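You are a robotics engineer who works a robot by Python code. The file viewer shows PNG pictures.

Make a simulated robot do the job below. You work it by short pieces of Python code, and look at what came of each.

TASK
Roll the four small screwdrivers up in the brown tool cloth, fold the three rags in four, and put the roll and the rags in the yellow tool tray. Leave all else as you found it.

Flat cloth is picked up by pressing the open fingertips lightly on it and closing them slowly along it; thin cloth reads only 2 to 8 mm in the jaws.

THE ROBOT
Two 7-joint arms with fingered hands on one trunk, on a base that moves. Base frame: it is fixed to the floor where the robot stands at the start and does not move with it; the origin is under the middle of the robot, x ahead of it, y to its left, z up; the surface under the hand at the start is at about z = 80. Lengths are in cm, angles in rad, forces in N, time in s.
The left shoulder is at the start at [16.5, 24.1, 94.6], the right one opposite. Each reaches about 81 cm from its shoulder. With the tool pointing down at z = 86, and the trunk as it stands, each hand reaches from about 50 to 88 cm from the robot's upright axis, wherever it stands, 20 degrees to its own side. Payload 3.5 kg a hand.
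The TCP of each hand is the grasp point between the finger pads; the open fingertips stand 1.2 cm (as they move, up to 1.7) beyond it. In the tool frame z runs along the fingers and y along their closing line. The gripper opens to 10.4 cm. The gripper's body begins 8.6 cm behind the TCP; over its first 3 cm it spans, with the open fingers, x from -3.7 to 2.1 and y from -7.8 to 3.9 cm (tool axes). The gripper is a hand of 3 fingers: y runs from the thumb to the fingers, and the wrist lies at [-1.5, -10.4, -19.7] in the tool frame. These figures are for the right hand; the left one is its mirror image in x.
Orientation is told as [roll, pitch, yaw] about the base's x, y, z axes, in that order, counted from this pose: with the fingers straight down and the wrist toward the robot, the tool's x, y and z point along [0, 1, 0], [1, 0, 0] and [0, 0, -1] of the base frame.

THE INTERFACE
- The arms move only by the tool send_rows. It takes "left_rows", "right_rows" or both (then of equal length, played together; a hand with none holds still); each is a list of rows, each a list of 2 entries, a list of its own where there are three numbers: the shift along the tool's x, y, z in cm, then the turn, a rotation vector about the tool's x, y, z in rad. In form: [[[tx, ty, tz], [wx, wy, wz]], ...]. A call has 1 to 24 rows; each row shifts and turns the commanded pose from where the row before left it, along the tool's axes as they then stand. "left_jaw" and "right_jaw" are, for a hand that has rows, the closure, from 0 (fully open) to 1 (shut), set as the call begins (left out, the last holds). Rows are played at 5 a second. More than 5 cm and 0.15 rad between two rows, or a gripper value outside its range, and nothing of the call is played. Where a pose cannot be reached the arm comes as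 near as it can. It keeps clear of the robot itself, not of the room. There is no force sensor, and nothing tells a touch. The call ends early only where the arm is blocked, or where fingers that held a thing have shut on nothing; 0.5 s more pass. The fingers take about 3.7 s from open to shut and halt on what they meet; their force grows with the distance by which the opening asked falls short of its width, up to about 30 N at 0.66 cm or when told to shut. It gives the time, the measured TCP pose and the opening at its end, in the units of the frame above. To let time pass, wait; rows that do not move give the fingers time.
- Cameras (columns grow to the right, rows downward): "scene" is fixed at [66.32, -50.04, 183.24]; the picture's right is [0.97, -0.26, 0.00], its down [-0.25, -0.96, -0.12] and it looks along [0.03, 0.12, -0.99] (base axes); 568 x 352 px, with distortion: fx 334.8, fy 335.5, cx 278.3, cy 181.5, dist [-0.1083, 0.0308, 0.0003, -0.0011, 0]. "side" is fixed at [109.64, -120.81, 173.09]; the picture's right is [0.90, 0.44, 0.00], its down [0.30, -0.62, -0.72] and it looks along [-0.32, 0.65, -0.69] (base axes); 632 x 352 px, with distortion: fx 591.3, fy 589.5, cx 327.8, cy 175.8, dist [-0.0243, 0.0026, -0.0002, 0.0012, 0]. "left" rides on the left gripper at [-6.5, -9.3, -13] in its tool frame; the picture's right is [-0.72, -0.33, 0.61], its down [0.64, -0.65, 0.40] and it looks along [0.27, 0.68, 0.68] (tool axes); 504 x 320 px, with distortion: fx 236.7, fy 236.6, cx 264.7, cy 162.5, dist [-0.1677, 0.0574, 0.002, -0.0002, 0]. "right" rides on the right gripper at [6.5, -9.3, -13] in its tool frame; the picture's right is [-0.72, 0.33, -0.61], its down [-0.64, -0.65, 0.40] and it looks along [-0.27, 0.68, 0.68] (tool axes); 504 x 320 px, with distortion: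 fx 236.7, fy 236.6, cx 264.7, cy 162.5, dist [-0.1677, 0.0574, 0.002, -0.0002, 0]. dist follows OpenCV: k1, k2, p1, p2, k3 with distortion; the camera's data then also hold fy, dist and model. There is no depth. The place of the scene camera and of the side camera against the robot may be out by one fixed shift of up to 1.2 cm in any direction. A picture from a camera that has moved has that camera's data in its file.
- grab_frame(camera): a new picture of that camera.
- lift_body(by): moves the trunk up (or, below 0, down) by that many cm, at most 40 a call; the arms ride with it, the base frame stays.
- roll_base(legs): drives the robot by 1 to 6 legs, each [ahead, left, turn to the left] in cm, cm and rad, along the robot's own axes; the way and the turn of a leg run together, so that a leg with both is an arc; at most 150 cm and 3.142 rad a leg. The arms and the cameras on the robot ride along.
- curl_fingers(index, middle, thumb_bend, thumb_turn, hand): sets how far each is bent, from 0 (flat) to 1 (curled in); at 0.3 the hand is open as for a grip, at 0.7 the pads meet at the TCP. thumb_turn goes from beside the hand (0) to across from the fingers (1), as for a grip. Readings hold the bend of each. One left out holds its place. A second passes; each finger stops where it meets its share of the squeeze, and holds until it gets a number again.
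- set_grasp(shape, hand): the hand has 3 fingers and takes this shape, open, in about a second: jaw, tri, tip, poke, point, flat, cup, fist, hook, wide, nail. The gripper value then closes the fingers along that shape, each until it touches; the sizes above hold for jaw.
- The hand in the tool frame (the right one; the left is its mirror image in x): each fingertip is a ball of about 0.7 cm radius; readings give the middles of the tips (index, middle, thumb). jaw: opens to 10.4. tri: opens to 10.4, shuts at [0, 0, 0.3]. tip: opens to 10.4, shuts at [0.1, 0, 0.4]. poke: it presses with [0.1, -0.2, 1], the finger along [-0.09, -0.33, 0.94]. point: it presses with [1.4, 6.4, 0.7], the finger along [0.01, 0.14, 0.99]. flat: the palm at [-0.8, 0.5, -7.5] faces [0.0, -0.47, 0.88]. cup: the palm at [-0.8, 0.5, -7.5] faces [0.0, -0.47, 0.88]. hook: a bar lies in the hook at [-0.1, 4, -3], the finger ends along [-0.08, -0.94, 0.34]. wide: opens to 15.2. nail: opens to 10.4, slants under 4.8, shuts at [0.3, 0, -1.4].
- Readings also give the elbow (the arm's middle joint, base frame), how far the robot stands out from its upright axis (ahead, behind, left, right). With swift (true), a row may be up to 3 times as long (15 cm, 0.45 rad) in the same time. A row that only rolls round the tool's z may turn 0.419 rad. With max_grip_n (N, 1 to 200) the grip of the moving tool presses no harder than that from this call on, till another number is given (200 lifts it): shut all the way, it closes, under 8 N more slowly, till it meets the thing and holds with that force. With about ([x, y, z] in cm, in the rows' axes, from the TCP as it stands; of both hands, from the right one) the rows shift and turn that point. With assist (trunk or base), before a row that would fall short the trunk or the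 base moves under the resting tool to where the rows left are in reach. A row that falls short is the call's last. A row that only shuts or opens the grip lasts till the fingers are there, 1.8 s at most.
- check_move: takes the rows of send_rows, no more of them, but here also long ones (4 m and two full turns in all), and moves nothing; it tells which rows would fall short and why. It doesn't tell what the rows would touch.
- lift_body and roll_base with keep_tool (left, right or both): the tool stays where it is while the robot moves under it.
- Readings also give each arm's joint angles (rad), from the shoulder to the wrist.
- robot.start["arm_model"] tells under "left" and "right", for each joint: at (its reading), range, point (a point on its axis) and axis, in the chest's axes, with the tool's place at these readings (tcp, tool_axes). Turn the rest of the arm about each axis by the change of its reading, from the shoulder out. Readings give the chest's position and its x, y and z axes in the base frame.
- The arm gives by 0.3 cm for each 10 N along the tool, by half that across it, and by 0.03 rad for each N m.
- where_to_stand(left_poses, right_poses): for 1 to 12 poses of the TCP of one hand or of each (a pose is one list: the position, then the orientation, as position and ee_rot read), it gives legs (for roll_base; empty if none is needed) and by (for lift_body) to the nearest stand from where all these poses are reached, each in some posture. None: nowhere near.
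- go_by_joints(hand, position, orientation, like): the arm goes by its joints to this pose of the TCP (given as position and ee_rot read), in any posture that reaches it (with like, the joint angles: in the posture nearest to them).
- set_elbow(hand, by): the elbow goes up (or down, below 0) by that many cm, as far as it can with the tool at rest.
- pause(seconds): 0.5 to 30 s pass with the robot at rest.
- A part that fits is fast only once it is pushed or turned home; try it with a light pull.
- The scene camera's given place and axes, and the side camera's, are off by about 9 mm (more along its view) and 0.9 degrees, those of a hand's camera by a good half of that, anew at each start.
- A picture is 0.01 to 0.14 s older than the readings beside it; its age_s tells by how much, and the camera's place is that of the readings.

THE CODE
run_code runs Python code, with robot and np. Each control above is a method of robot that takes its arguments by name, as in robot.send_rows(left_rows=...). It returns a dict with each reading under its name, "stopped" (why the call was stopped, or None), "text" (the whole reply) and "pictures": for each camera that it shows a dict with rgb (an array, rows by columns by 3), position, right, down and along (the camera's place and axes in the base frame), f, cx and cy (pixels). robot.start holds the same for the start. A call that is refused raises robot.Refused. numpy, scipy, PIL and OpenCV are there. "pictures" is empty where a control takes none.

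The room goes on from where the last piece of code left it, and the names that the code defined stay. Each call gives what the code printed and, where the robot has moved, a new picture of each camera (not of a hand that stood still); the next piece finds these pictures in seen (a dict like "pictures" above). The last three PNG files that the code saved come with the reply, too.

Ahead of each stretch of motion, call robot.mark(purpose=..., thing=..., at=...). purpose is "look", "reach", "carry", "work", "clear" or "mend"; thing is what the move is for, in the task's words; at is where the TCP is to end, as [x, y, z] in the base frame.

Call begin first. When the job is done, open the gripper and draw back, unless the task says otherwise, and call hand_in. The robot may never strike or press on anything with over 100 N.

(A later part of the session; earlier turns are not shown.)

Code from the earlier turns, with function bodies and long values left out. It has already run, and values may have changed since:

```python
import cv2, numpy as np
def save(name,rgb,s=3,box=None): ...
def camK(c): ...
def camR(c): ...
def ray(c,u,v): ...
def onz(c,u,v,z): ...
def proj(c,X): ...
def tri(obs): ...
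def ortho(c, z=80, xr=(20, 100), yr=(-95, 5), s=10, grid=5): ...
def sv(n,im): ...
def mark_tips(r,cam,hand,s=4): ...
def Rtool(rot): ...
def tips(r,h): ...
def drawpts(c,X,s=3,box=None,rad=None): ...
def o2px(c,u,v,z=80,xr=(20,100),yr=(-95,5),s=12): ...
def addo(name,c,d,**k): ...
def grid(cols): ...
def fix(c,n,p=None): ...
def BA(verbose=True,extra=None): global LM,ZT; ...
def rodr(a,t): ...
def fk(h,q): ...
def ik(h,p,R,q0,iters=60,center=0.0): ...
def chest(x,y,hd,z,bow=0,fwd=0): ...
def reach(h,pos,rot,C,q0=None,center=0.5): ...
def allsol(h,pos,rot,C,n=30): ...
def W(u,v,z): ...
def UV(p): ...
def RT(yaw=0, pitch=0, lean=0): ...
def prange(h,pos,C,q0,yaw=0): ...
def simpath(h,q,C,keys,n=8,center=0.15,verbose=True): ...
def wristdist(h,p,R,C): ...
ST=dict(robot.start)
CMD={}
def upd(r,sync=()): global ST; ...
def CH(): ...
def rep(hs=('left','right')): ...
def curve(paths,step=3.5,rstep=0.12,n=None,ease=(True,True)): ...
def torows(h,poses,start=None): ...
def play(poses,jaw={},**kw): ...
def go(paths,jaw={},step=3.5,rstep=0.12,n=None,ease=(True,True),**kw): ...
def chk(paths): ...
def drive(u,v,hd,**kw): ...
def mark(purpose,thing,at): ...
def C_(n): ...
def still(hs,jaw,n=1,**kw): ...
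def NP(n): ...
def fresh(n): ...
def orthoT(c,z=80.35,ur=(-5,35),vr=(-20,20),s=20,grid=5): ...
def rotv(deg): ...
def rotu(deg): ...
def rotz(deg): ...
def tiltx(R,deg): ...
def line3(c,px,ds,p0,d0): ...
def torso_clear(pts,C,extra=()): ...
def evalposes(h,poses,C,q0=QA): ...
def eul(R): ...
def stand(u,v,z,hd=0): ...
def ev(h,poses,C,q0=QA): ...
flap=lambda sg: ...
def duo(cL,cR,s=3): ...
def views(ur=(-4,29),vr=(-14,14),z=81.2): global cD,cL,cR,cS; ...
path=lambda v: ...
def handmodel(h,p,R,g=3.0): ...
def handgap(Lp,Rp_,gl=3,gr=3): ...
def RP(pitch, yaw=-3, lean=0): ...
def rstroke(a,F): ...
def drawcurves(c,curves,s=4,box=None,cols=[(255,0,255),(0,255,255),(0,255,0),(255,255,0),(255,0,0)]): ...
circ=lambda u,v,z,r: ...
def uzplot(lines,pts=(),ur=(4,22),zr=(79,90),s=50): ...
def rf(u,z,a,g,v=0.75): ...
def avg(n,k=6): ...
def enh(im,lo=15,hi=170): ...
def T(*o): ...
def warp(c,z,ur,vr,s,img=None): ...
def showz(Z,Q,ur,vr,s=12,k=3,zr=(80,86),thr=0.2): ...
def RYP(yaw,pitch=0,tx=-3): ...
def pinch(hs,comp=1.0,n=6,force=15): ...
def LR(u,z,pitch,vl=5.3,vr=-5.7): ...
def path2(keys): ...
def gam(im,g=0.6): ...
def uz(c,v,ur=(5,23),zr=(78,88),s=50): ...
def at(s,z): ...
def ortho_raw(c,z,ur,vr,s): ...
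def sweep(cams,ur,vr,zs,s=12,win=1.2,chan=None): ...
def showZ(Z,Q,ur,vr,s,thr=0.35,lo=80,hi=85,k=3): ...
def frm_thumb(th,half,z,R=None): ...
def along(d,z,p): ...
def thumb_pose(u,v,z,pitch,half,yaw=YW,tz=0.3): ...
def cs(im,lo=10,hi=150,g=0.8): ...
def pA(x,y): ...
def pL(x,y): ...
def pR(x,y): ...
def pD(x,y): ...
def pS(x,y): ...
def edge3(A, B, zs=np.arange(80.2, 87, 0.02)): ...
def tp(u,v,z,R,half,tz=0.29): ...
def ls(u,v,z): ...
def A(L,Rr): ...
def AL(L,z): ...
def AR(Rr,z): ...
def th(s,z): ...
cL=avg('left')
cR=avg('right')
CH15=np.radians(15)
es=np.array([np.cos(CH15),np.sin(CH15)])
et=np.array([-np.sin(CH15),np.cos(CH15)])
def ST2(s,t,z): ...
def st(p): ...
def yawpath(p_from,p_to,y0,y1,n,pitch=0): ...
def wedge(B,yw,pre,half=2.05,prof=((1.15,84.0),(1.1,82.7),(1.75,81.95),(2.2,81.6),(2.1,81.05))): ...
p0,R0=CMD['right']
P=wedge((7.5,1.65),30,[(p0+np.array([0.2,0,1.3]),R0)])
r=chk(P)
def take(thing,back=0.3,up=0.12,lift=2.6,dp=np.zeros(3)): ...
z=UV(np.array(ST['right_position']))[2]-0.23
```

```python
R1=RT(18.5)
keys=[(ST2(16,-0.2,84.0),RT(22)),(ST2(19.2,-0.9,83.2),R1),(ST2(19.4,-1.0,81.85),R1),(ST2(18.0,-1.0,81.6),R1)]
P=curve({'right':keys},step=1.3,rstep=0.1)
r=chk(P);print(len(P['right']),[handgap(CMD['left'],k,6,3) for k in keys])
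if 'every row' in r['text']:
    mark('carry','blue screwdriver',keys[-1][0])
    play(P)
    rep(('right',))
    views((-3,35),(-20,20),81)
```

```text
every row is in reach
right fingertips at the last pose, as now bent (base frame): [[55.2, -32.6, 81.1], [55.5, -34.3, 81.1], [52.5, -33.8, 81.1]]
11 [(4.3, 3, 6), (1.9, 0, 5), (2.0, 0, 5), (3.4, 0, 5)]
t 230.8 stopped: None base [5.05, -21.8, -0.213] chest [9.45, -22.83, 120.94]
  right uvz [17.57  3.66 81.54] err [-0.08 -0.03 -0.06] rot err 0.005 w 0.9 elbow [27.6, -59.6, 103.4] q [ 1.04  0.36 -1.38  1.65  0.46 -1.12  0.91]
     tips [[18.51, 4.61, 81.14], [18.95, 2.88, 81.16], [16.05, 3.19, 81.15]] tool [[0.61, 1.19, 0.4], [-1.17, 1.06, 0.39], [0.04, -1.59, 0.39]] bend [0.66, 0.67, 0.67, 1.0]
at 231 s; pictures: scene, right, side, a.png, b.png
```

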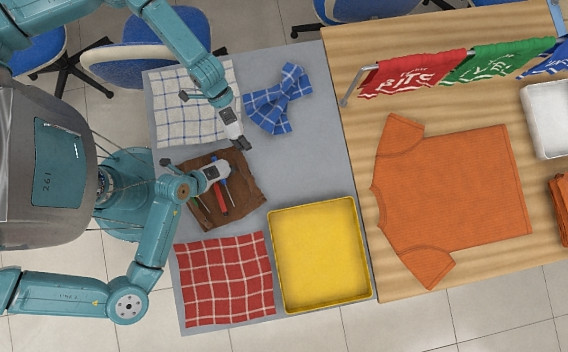

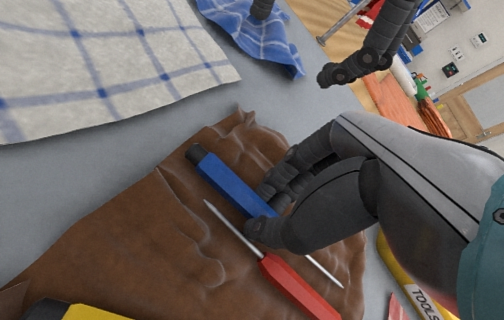

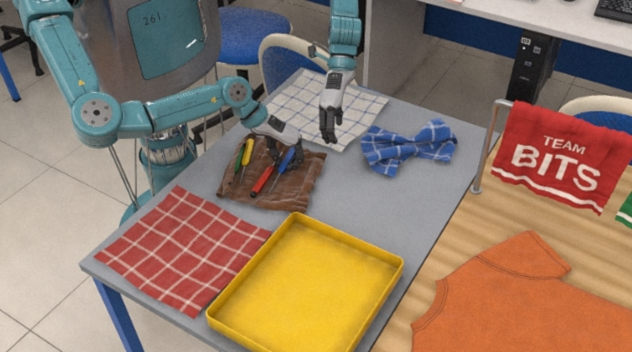

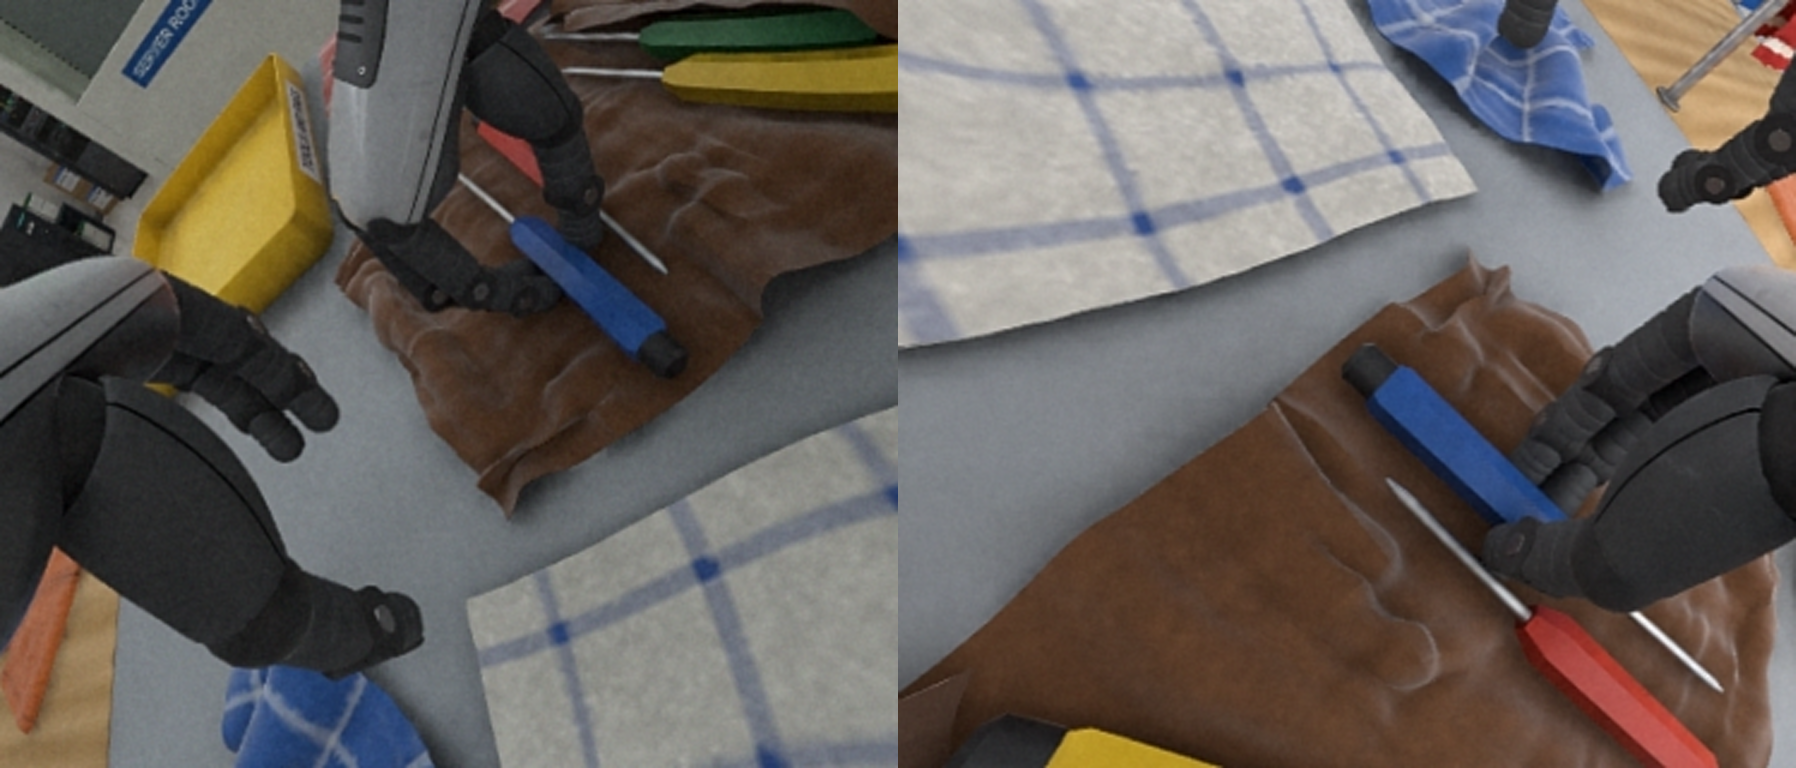

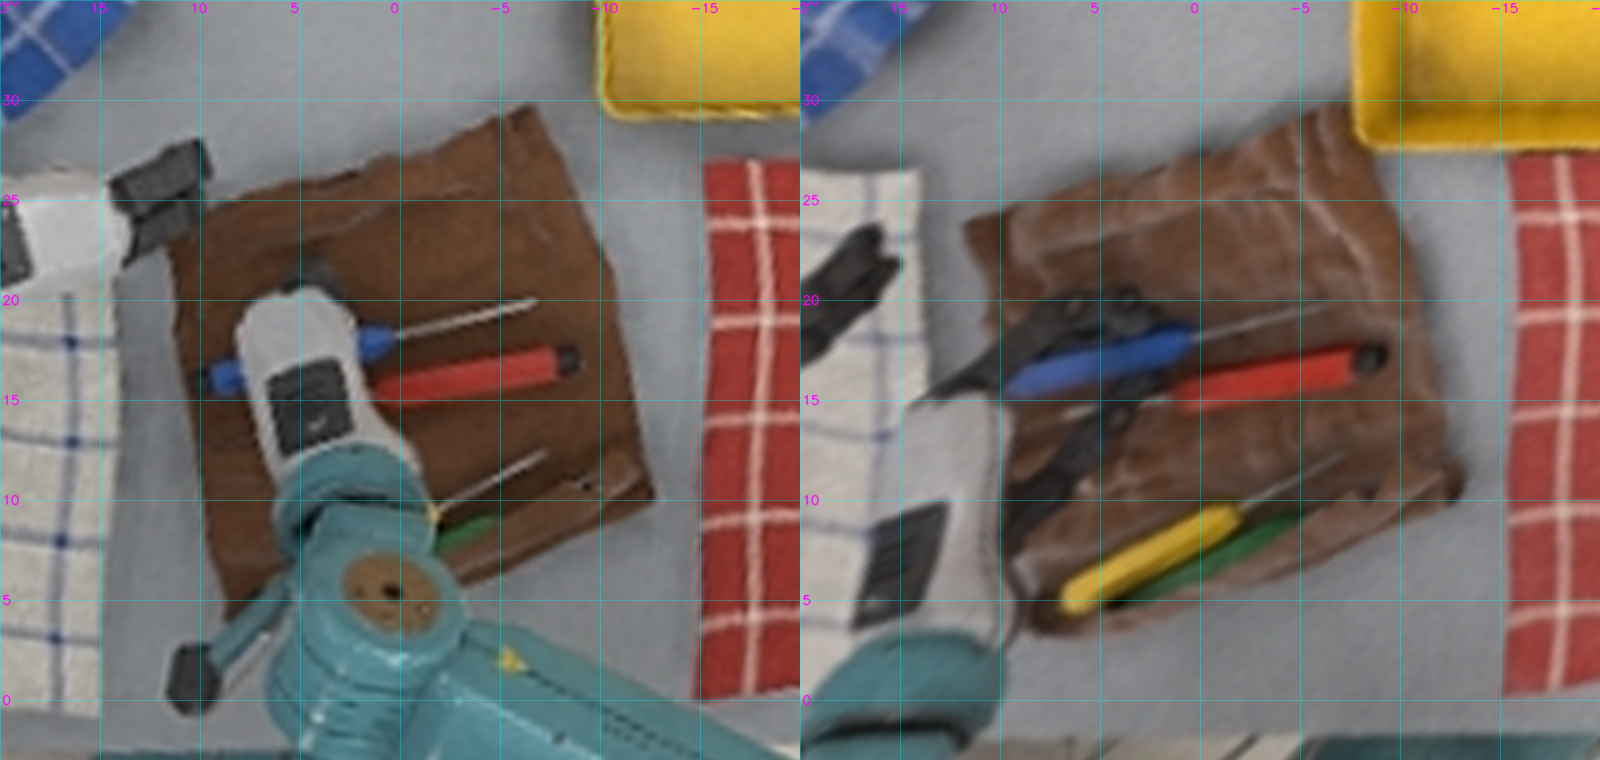

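```python
AL((663,75),81.2);AL((565,71),81.15);AL((880,78),81.2);print('green');AL((640,39),81.15);AL((545,36),81.1);AL((800,30),81.3)
p0,R0=CMD['right']
mark('clear','blue screwdriver',p0+[0,0,2.5])
still(['right'],0.75,1)
P=wedge((6.0,0.5),27,[(p0+np.array([0,0,2.4]),R0),(W(12,2.8,84.8),RT(24))]);print(len(P['right']))
r=chk(P)
if 'every row' in r['text']:
    mark('reach','yellow screwdriver',P['right'][-1][0])
    play(P)
    rep(('right',))
    views((-3,35),(-20,20),81)
```

```text
[ 9.58 -1.82 81.2 ]
[12.25 -6.82 81.15]
[ 6.03  4.88 81.2 ]
green
[ 9.05 -4.92 81.15]
[ 11.74 -10.73  81.1 ]
[ 5.9   1.04 81.3 ]
16
every row is in reach
right fingertips at the last pose, as now bent (base frame): [[47.8, -32.7, 80.9], [48.4, -34.3, 80.9], [44.1, -34.8, 81.0]]
t 235.8 stopped: None base [5.05, -21.8, -0.213] chest [9.42, -22.82, 120.96]
  right uvz [ 9.66  2.39 81.32] err [-0.03  0.   -0.02] rot err 0.003 w 2.58 elbow [23.7, -63.9, 102.7] q [ 0.96  0.54 -1.42  1.96  0.42 -1.13  0.88]
     tips [[11.17, 3.81, 80.94], [11.99, 2.25, 80.86], [7.78, 1.46, 81.01]] tool [[0.58, 1.99, 0.38], [-1.18, 2.01, 0.46], [0.03, -2.1, 0.31]] bend [0.6, 0.6, 0.61, 1.0]
at 236 s; pictures: scene, right, side, a.png, b.png
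```

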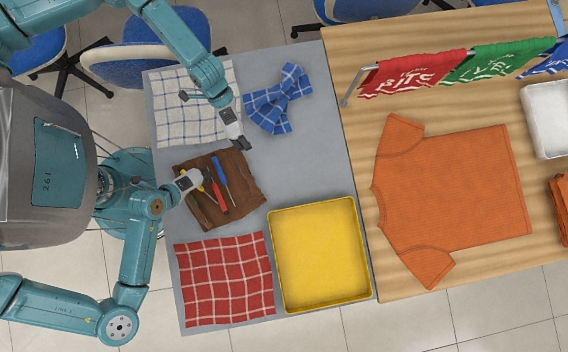

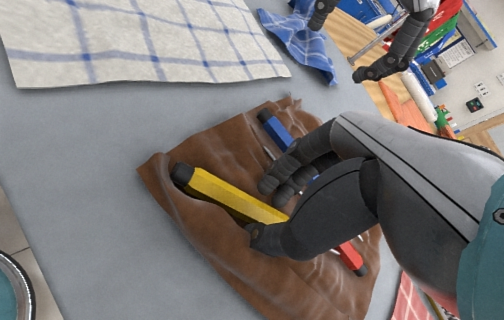

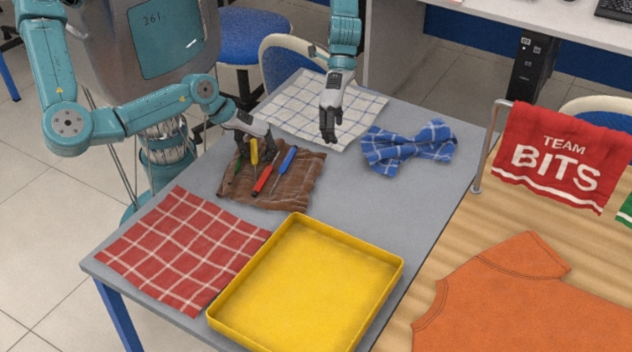

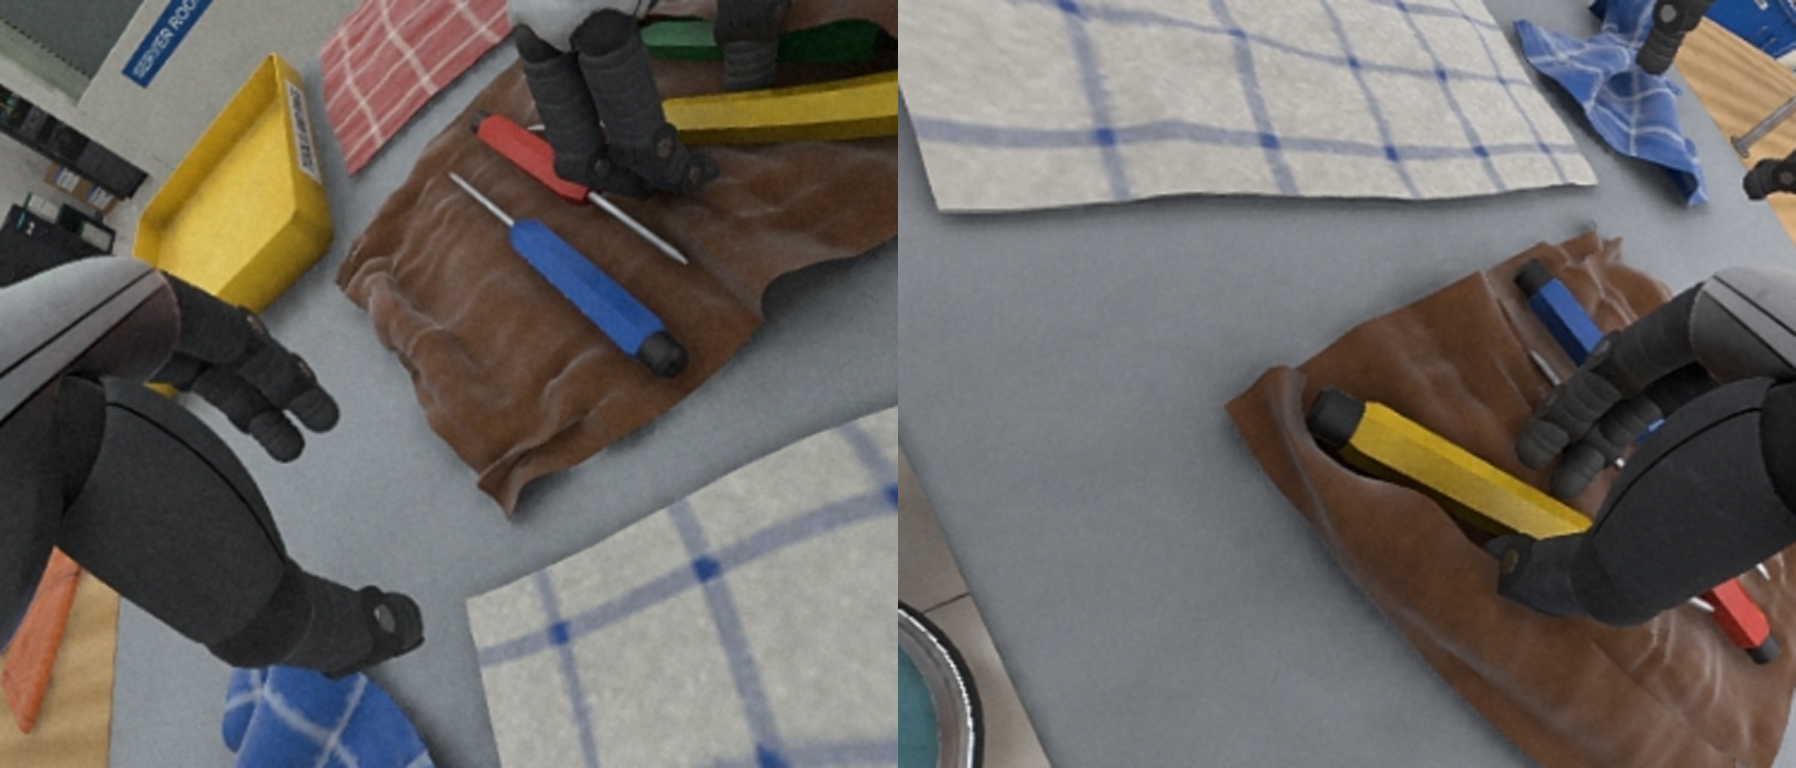

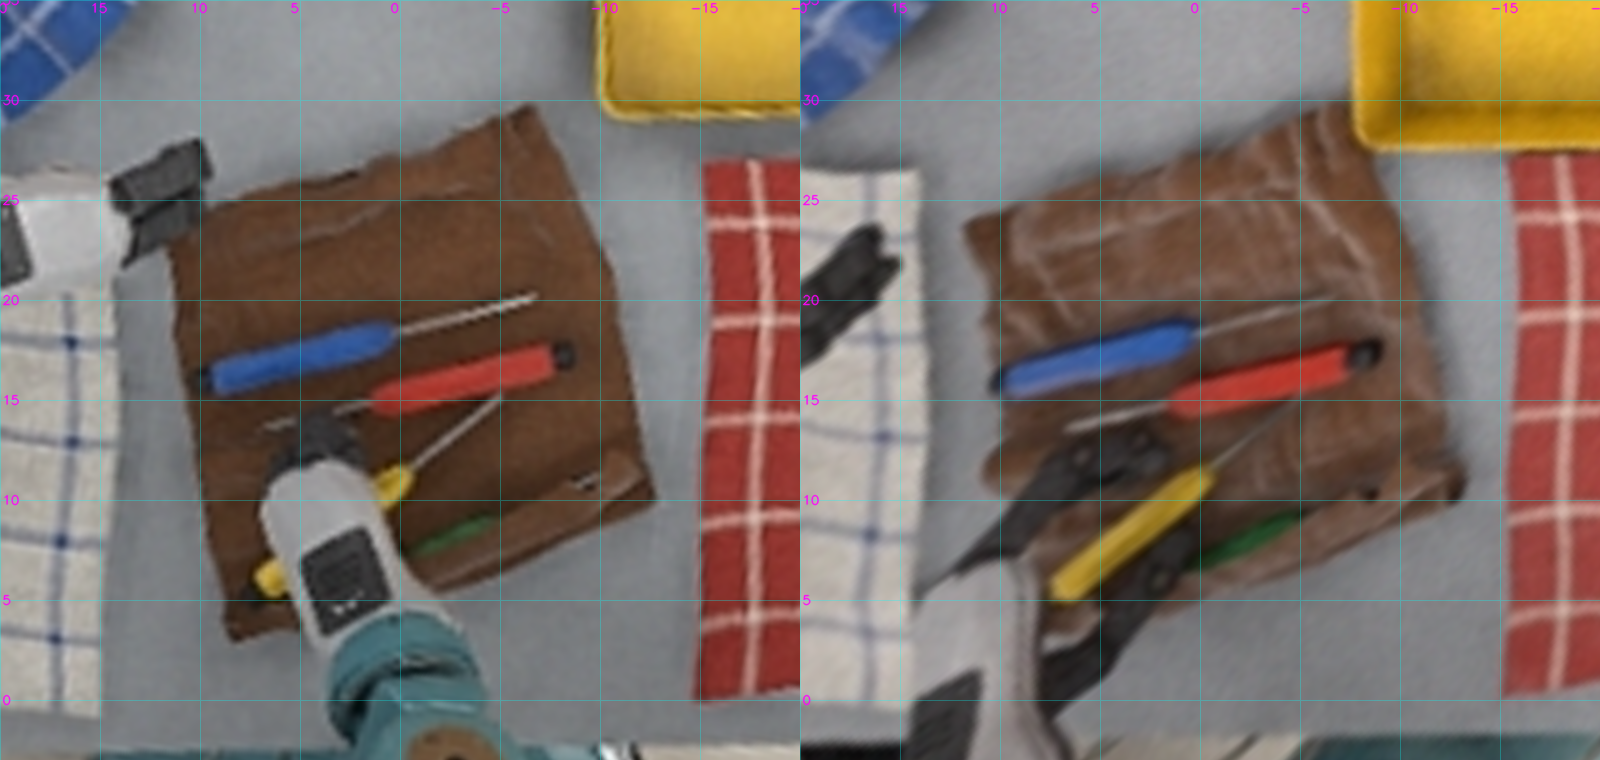

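```python
take('yellow screwdriver',back=0.15,up=0.17,lift=0.9)
views((-3,35),(-20,20),81)
z=UV(np.array(ST['right_position']))[2]-0.3
sv('a.png',np.hstack([gam(orthoT(cL,z,(0,22),(-14,12),30,2)),gam(orthoT(cR,z,(0,22),(-14,12),30,2))]))
```

```text
t 237.6 stopped: None base [5.05, -21.8, -0.213] chest [9.43, -22.83, 120.95]
  right uvz [ 9.5   2.28 81.4 ] err [-0.06 -0.03 -0.11] rot err 0.003 w 1.28 elbow [23.6, -64.0, 102.7] q [ 0.96  0.55 -1.42  1.97  0.42 -1.13  0.88]
     tips [[10.38, 3.49, 80.96], [11.28, 1.92, 80.99], [8.1, 1.6, 81.09]] tool [[0.68, 1.33, 0.44], [-1.13, 1.42, 0.41], [0.03, -1.56, 0.31]] bend [0.66, 0.64, 0.65, 1.0]
t 238.6 stopped: None base [5.05, -21.8, -0.213] chest [9.43, -22.83, 120.95]
  right uvz [ 9.49  2.29 82.33] err [-0.07 -0.02 -0.08] rot err 0.003 w 1.28 elbow [23.8, -64.2, 103.0] q [ 0.97  0.55 -1.41  1.99  0.44 -1.15  0.88]
     tips [[10.37, 3.5, 81.89], [11.27, 1.93, 81.92], [8.09, 1.61, 82.02]] tool [[0.68, 1.33, 0.44], [-1.13, 1.42, 0.41], [0.03, -1.56, 0.31]] bend [0.66, 0.64, 0.65, 1.0]
at 239 s; pictures: scene, right, side, b.png, a.png
```

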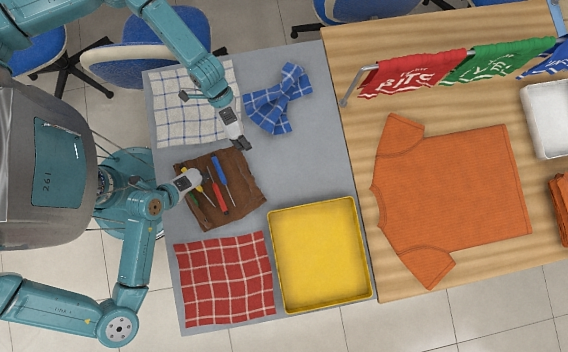

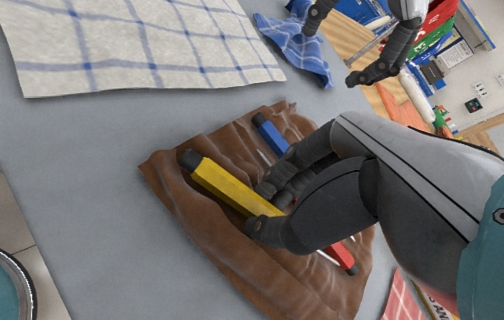

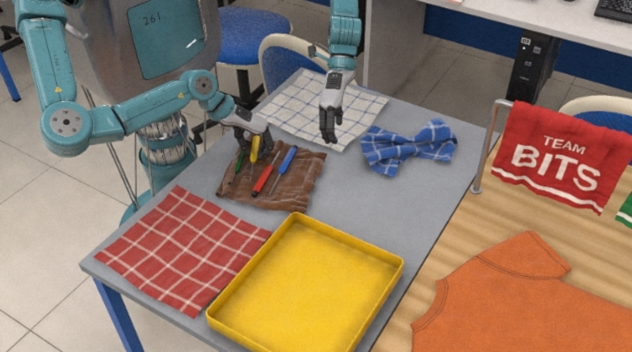

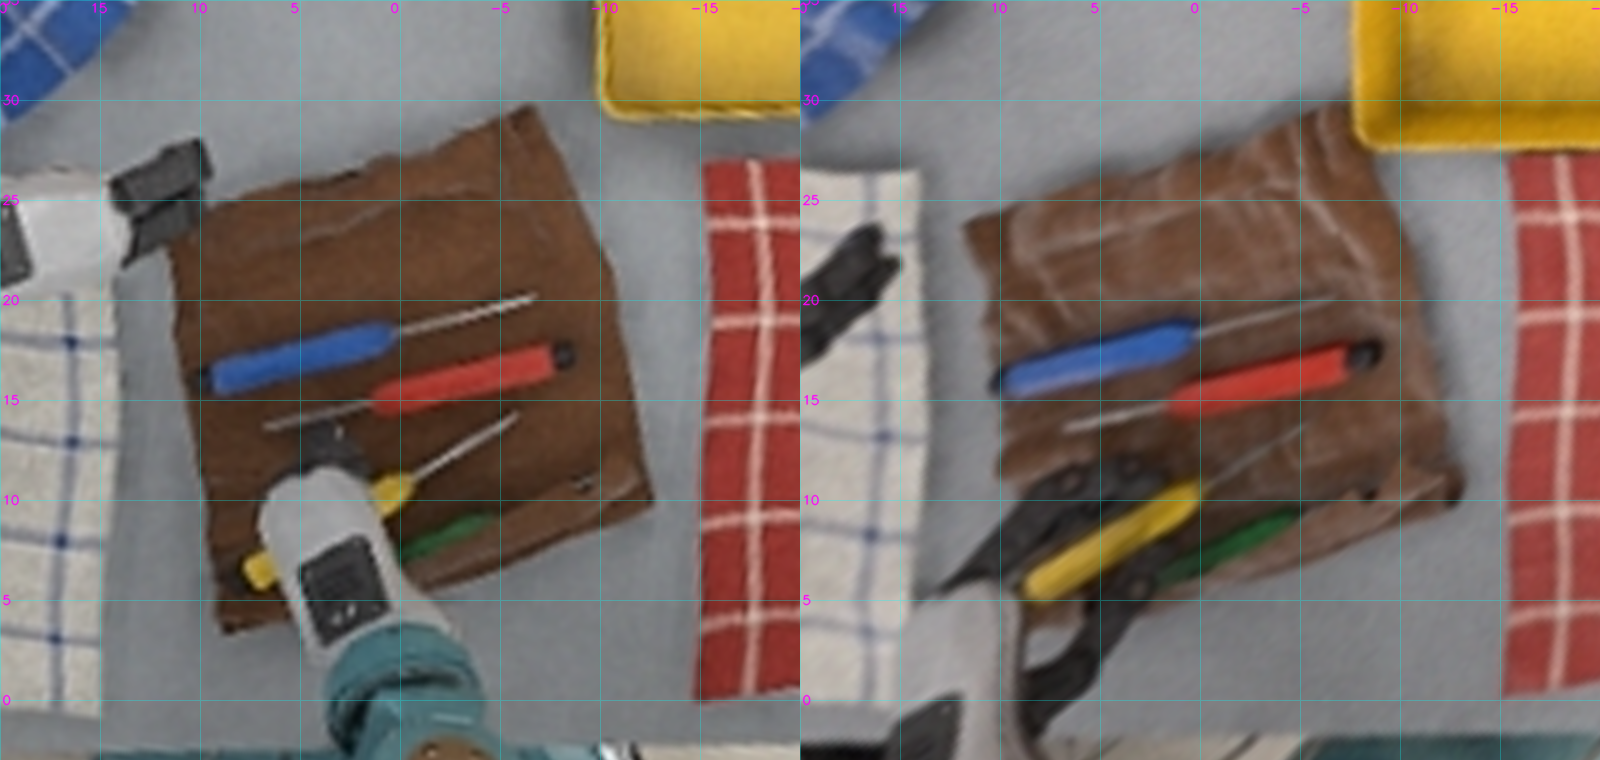

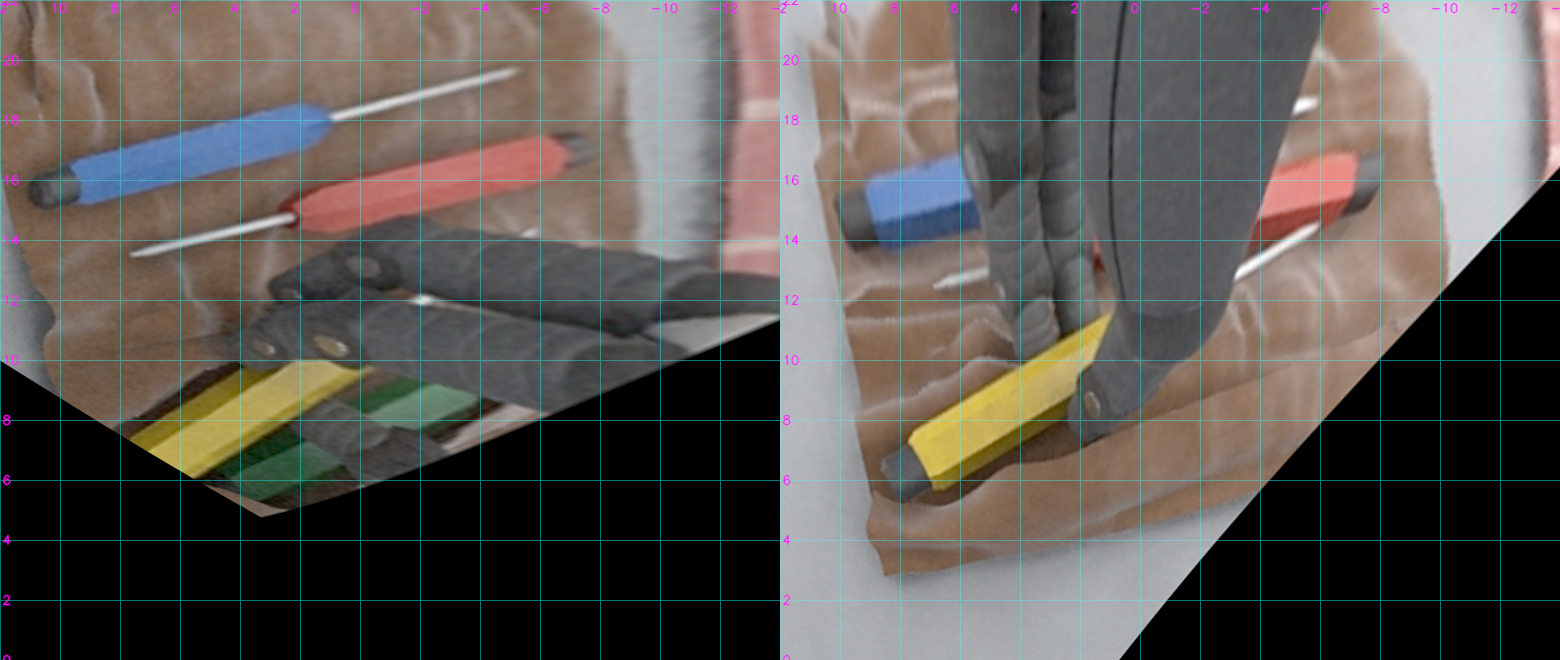

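```python
R1=RT(11)
keys=[(ST2(11.2,-0.9,82.5),RT(15)),(ST2(12.0,-1.3,82.1),R1),(ST2(12.0,-1.3,81.55),R1)]
P=curve({'right':keys},step=1.0,rstep=0.1)
r=chk(P);print(len(P['right']))
if 'every row' in r['text']:
    mark('carry','yellow screwdriver',keys[-1][0])
    play(P)
    p0,R0=CMD['right']
    mark('clear','yellow screwdriver',ST2(10.5,-3.5,85))
    still(['right'],0.75,1)
    go({'right':[(p0+np.array([0,0,2.2]),R0),(ST2(10.5,-3.0,85),RT(20))]},step=1.6)
    rep(('right',))
    views((-3,35),(-20,20),81)
```

```text
every row is in reach
right fingertips at the last pose, as now bent (base frame): [[49.5, -34.0, 81.1], [49.8, -35.7, 81.1], [46.8, -34.9, 81.2]]
6
t 242.8 stopped: None base [5.05, -21.8, -0.213] chest [9.41, -22.83, 121.01]
  right uvz [10.86 -0.16 84.95] err [-0.06  0.03 -0.05] rot err 0.006 w 2.61 elbow [23.6, -65.1, 103.9] q [ 0.99  0.58 -1.34  2.04  0.45 -1.25  0.95]
     tips [[12.52, 1.03, 84.59], [13.05, -0.57, 84.55], [8.86, -0.89, 84.69]] tool [[0.55, 1.96, 0.37], [-1.14, 1.92, 0.41], [-0.01, -2.13, 0.25]] bend [0.6, 0.6, 0.6, 1.0]
at 243 s; pictures: scene, right, side, a.png, b.png
```

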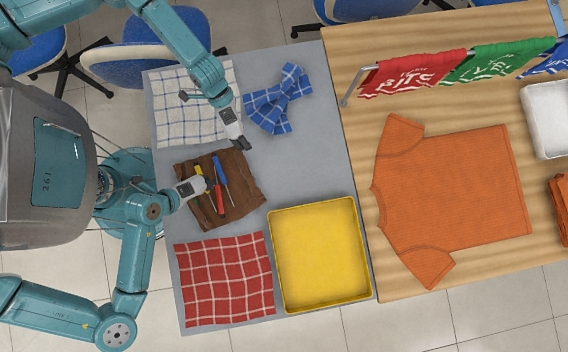

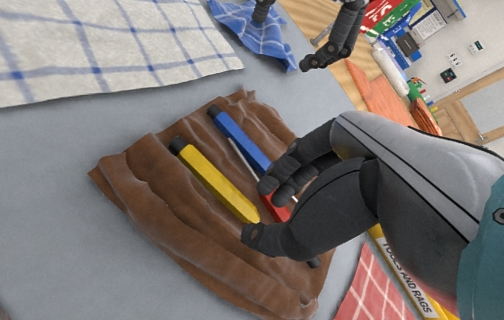

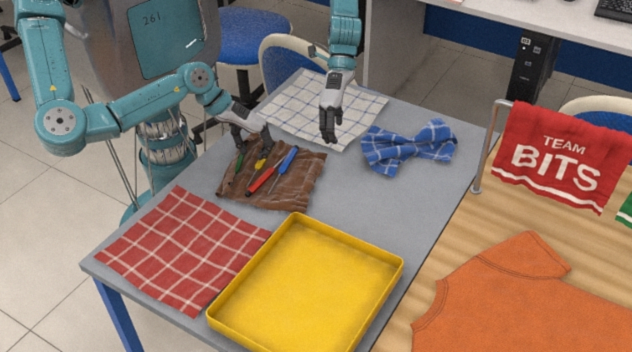

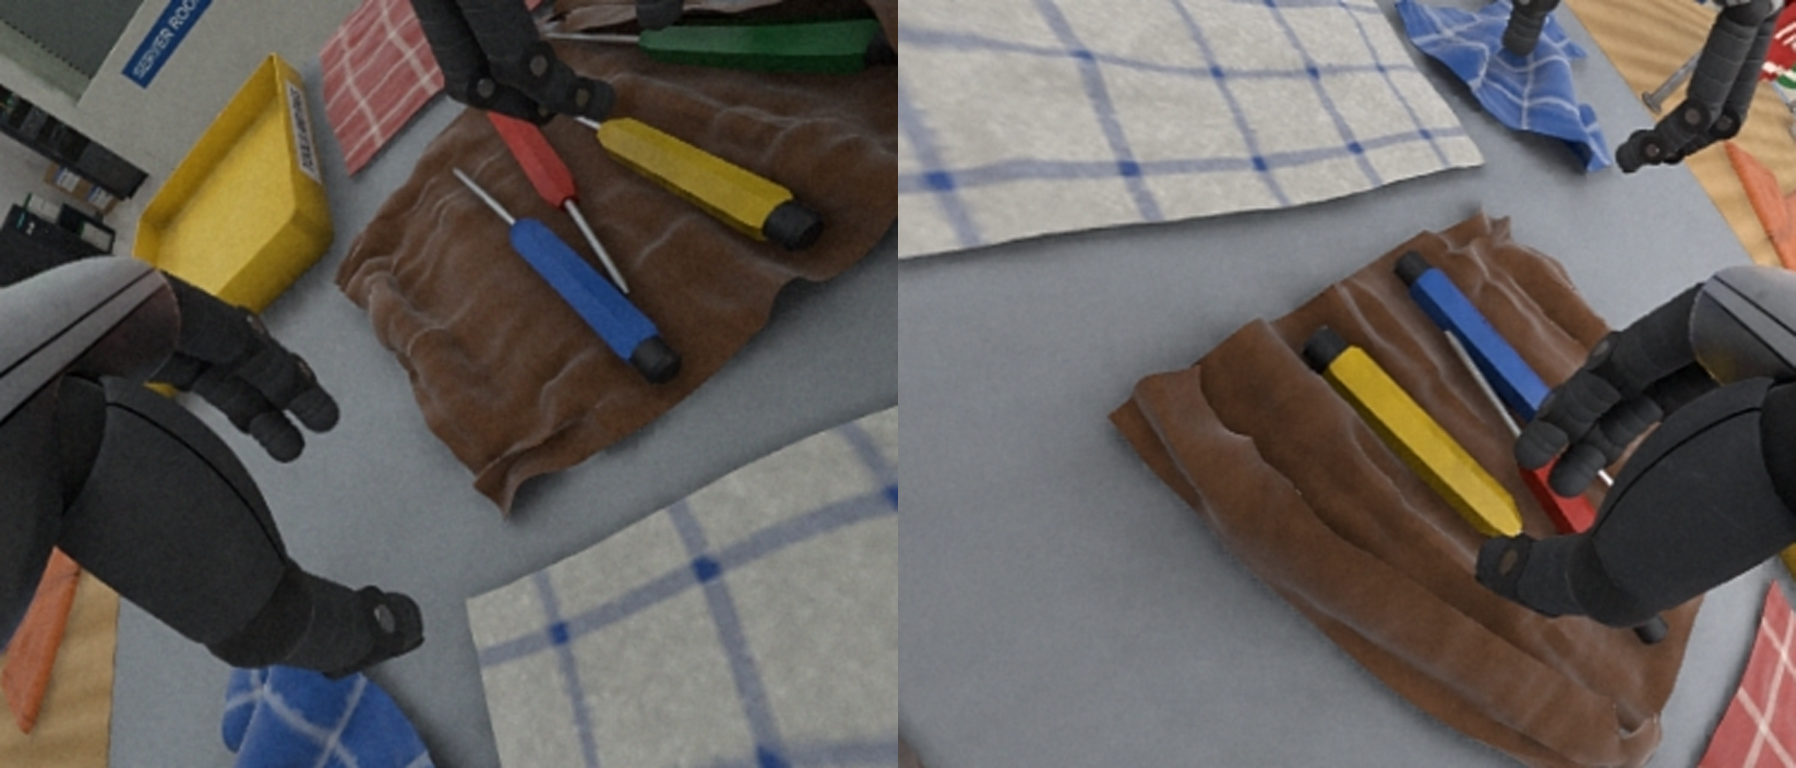

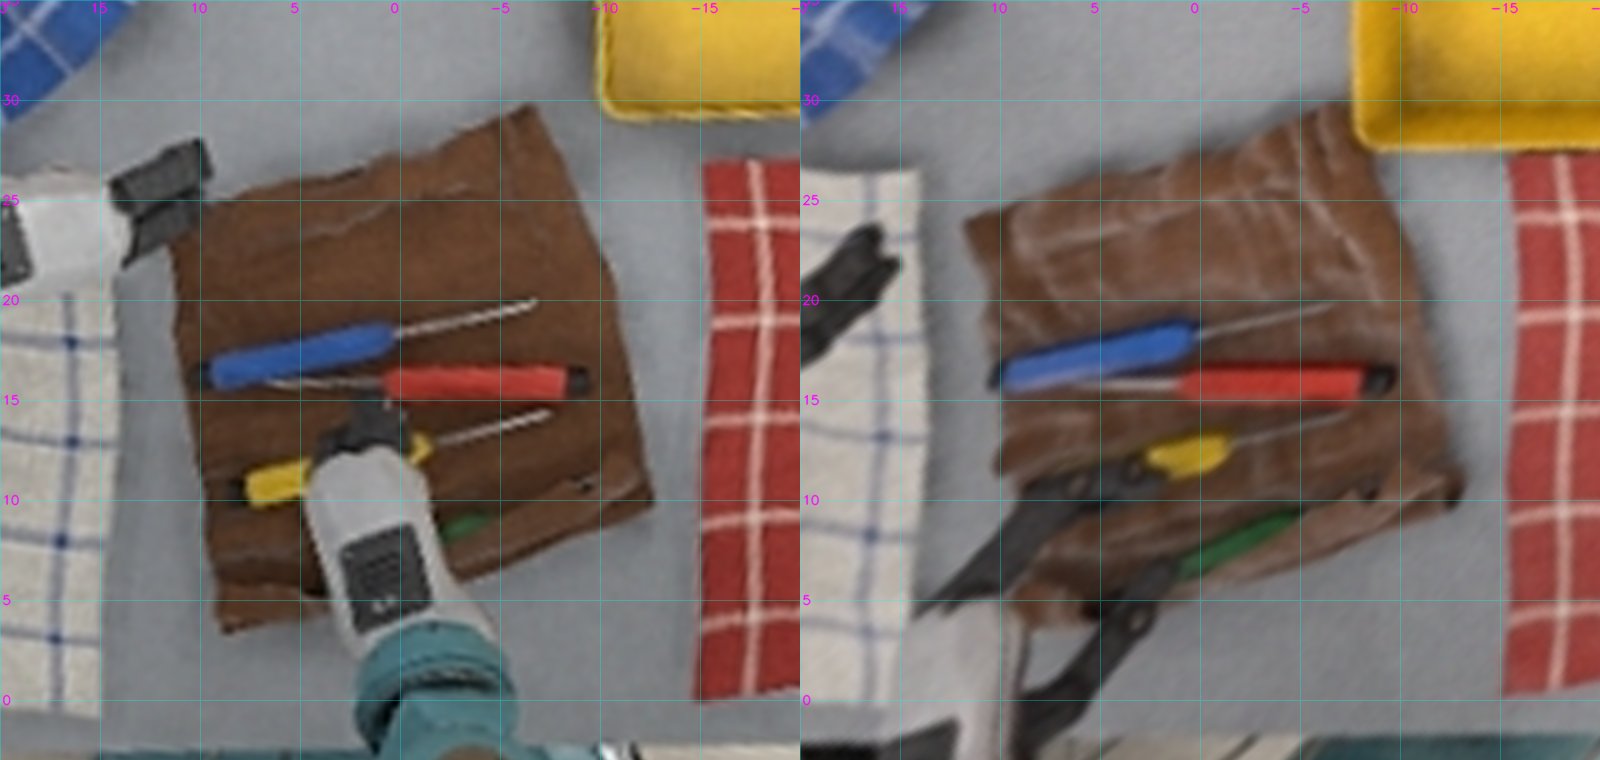

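```python
cS=avg('scene');cD=avg('side');cL=avg('left');cR=avg('right')
for z in (82.0,82.5,83.0):
    print(z,[tuple(UV(onz(cR,(x-898+.5)/2.4-.5,(y+.5)/2.4-.5,z)).round(1)[:2]) for x,y in [(1200,368),(1250,437),(1300,492),(1400,562),(1500,622),(1610,692)]])
sv('c.png',np.vstack([np.hstack([gam(orthoT(c,82.5,(1,14),(-14,10),32,2)) for c in cc]) for cc in ((cL,cR),(cS,cD))]))
```

```text
82.0 [(np.float64(5.8), np.float64(8.8)), (np.float64(6.0), np.float64(6.3)), (np.float64(6.3), np.float64(4.1)), (np.float64(7.7), np.float64(0.7)), (np.float64(9.3), np.float64(-3.0)), (np.float64(11.3), np.float64(-8.1))]
82.5 [(np.float64(5.6), np.float64(8.6)), (np.float64(5.8), np.float64(6.2)), (np.float64(6.1), np.float64(4.1)), (np.float64(7.4), np.float64(0.8)), (np.float64(9.0), np.float64(-2.8)), (np.float64(11.0), np.float64(-7.7))]
83.0 [(np.float64(5.4), np.float64(8.4)), (np.float64(5.6), np.float64(6.1)), (np.float64(5.9), np.float64(4.1)), (np.float64(7.2), np.float64(0.8)), (np.float64(8.7), np.float64(-2.7)), (np.float64(10.6), np.float64(-7.4))]
at 243 s; pictures: c.png
```

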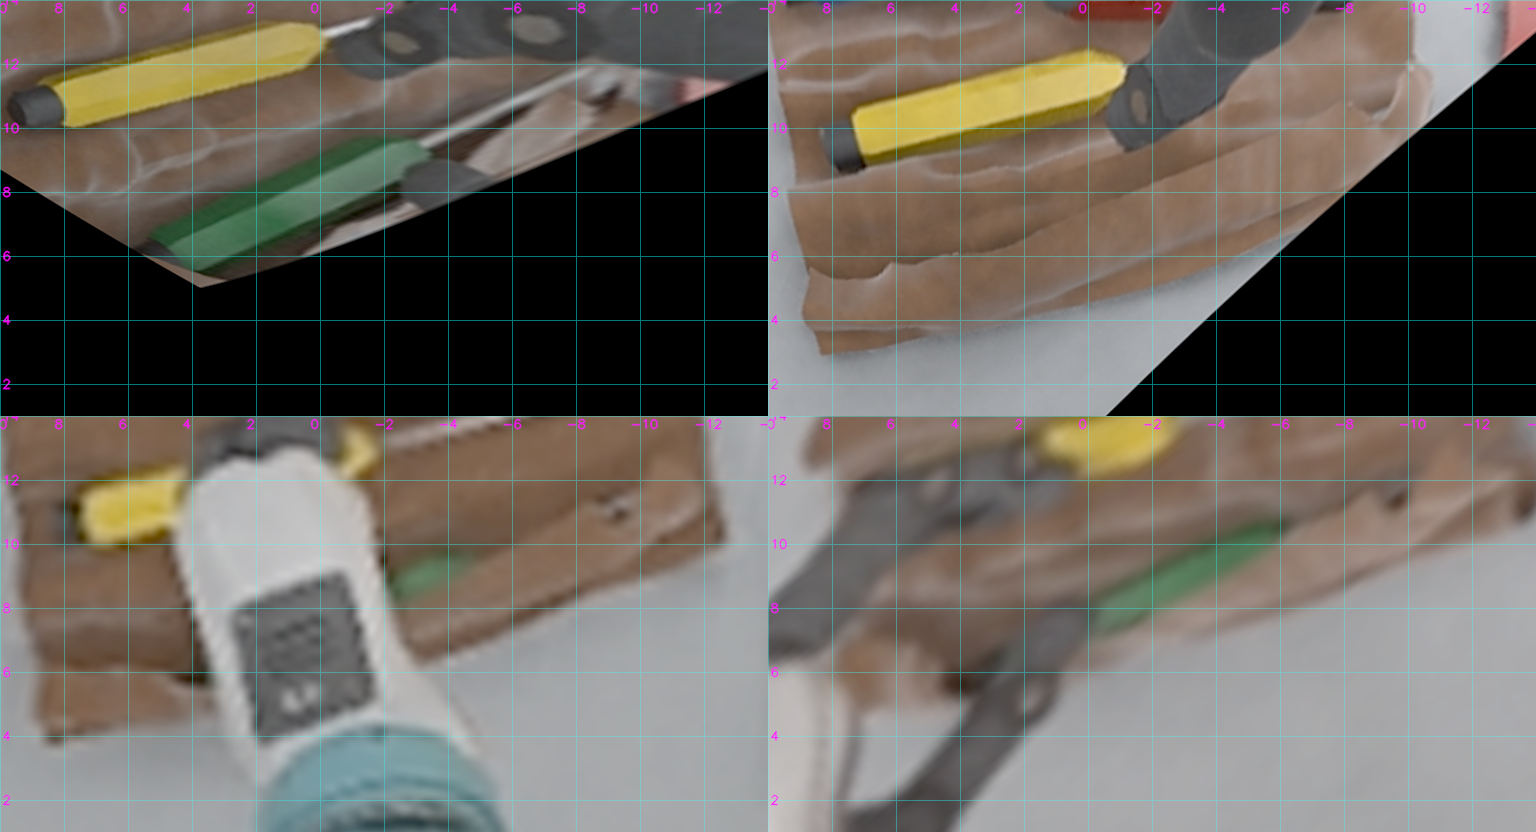

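```python
yw=26;e=np.array([np.cos(np.radians(yw)),np.sin(np.radians(yw))]);G=np.array([7.65,-1.95]);half=2.07
def th(s,z,pt): return tp(*(G+e*s),z,RP(pt,yw),half)
keys=[th(1.9,83.1,0),th(0.3,82.9,3),th(-0.75,82.75,8),th(-1.3,82.25,10),th(-1.15,81.6,5),th(-1.05,81.1,0)]
P=curve({'right':keys},step=0.75,rstep=0.1);print(len(P['right']))
r=chk(P)
if 'every row' in r['text']:
    mark('reach','green screwdriver',keys[-1][0])
    play(P)
    rep(('right',))
    views((-3,35),(-20,20),81)
```

```text
11
every row is in reach
right fingertips at the last pose, as now bent (base frame): [[46.3, -36.5, 80.9], [46.9, -38.1, 80.9], [42.7, -38.5, 81.0]]
t 245.5 stopped: None base [5.05, -21.8, -0.213] chest [9.42, -22.83, 121.0]
  right uvz [ 8.49 -1.5  81.33] err [-0.08  0.01 -0.06] rot err 0.003 w 2.61 elbow [21.1, -66.8, 103.5] q [ 0.93  0.67 -1.4   2.04  0.42 -1.09  0.88]
     tips [[10.01, -0.15, 80.96], [10.72, -1.68, 80.92], [6.58, -2.44, 81.08]] tool [[0.55, 1.96, 0.37], [-1.14, 1.92, 0.41], [-0.01, -2.13, 0.25]] bend [0.6, 0.6, 0.6, 1.0]
at 246 s; pictures: scene, right, side, a.png, b.png
```

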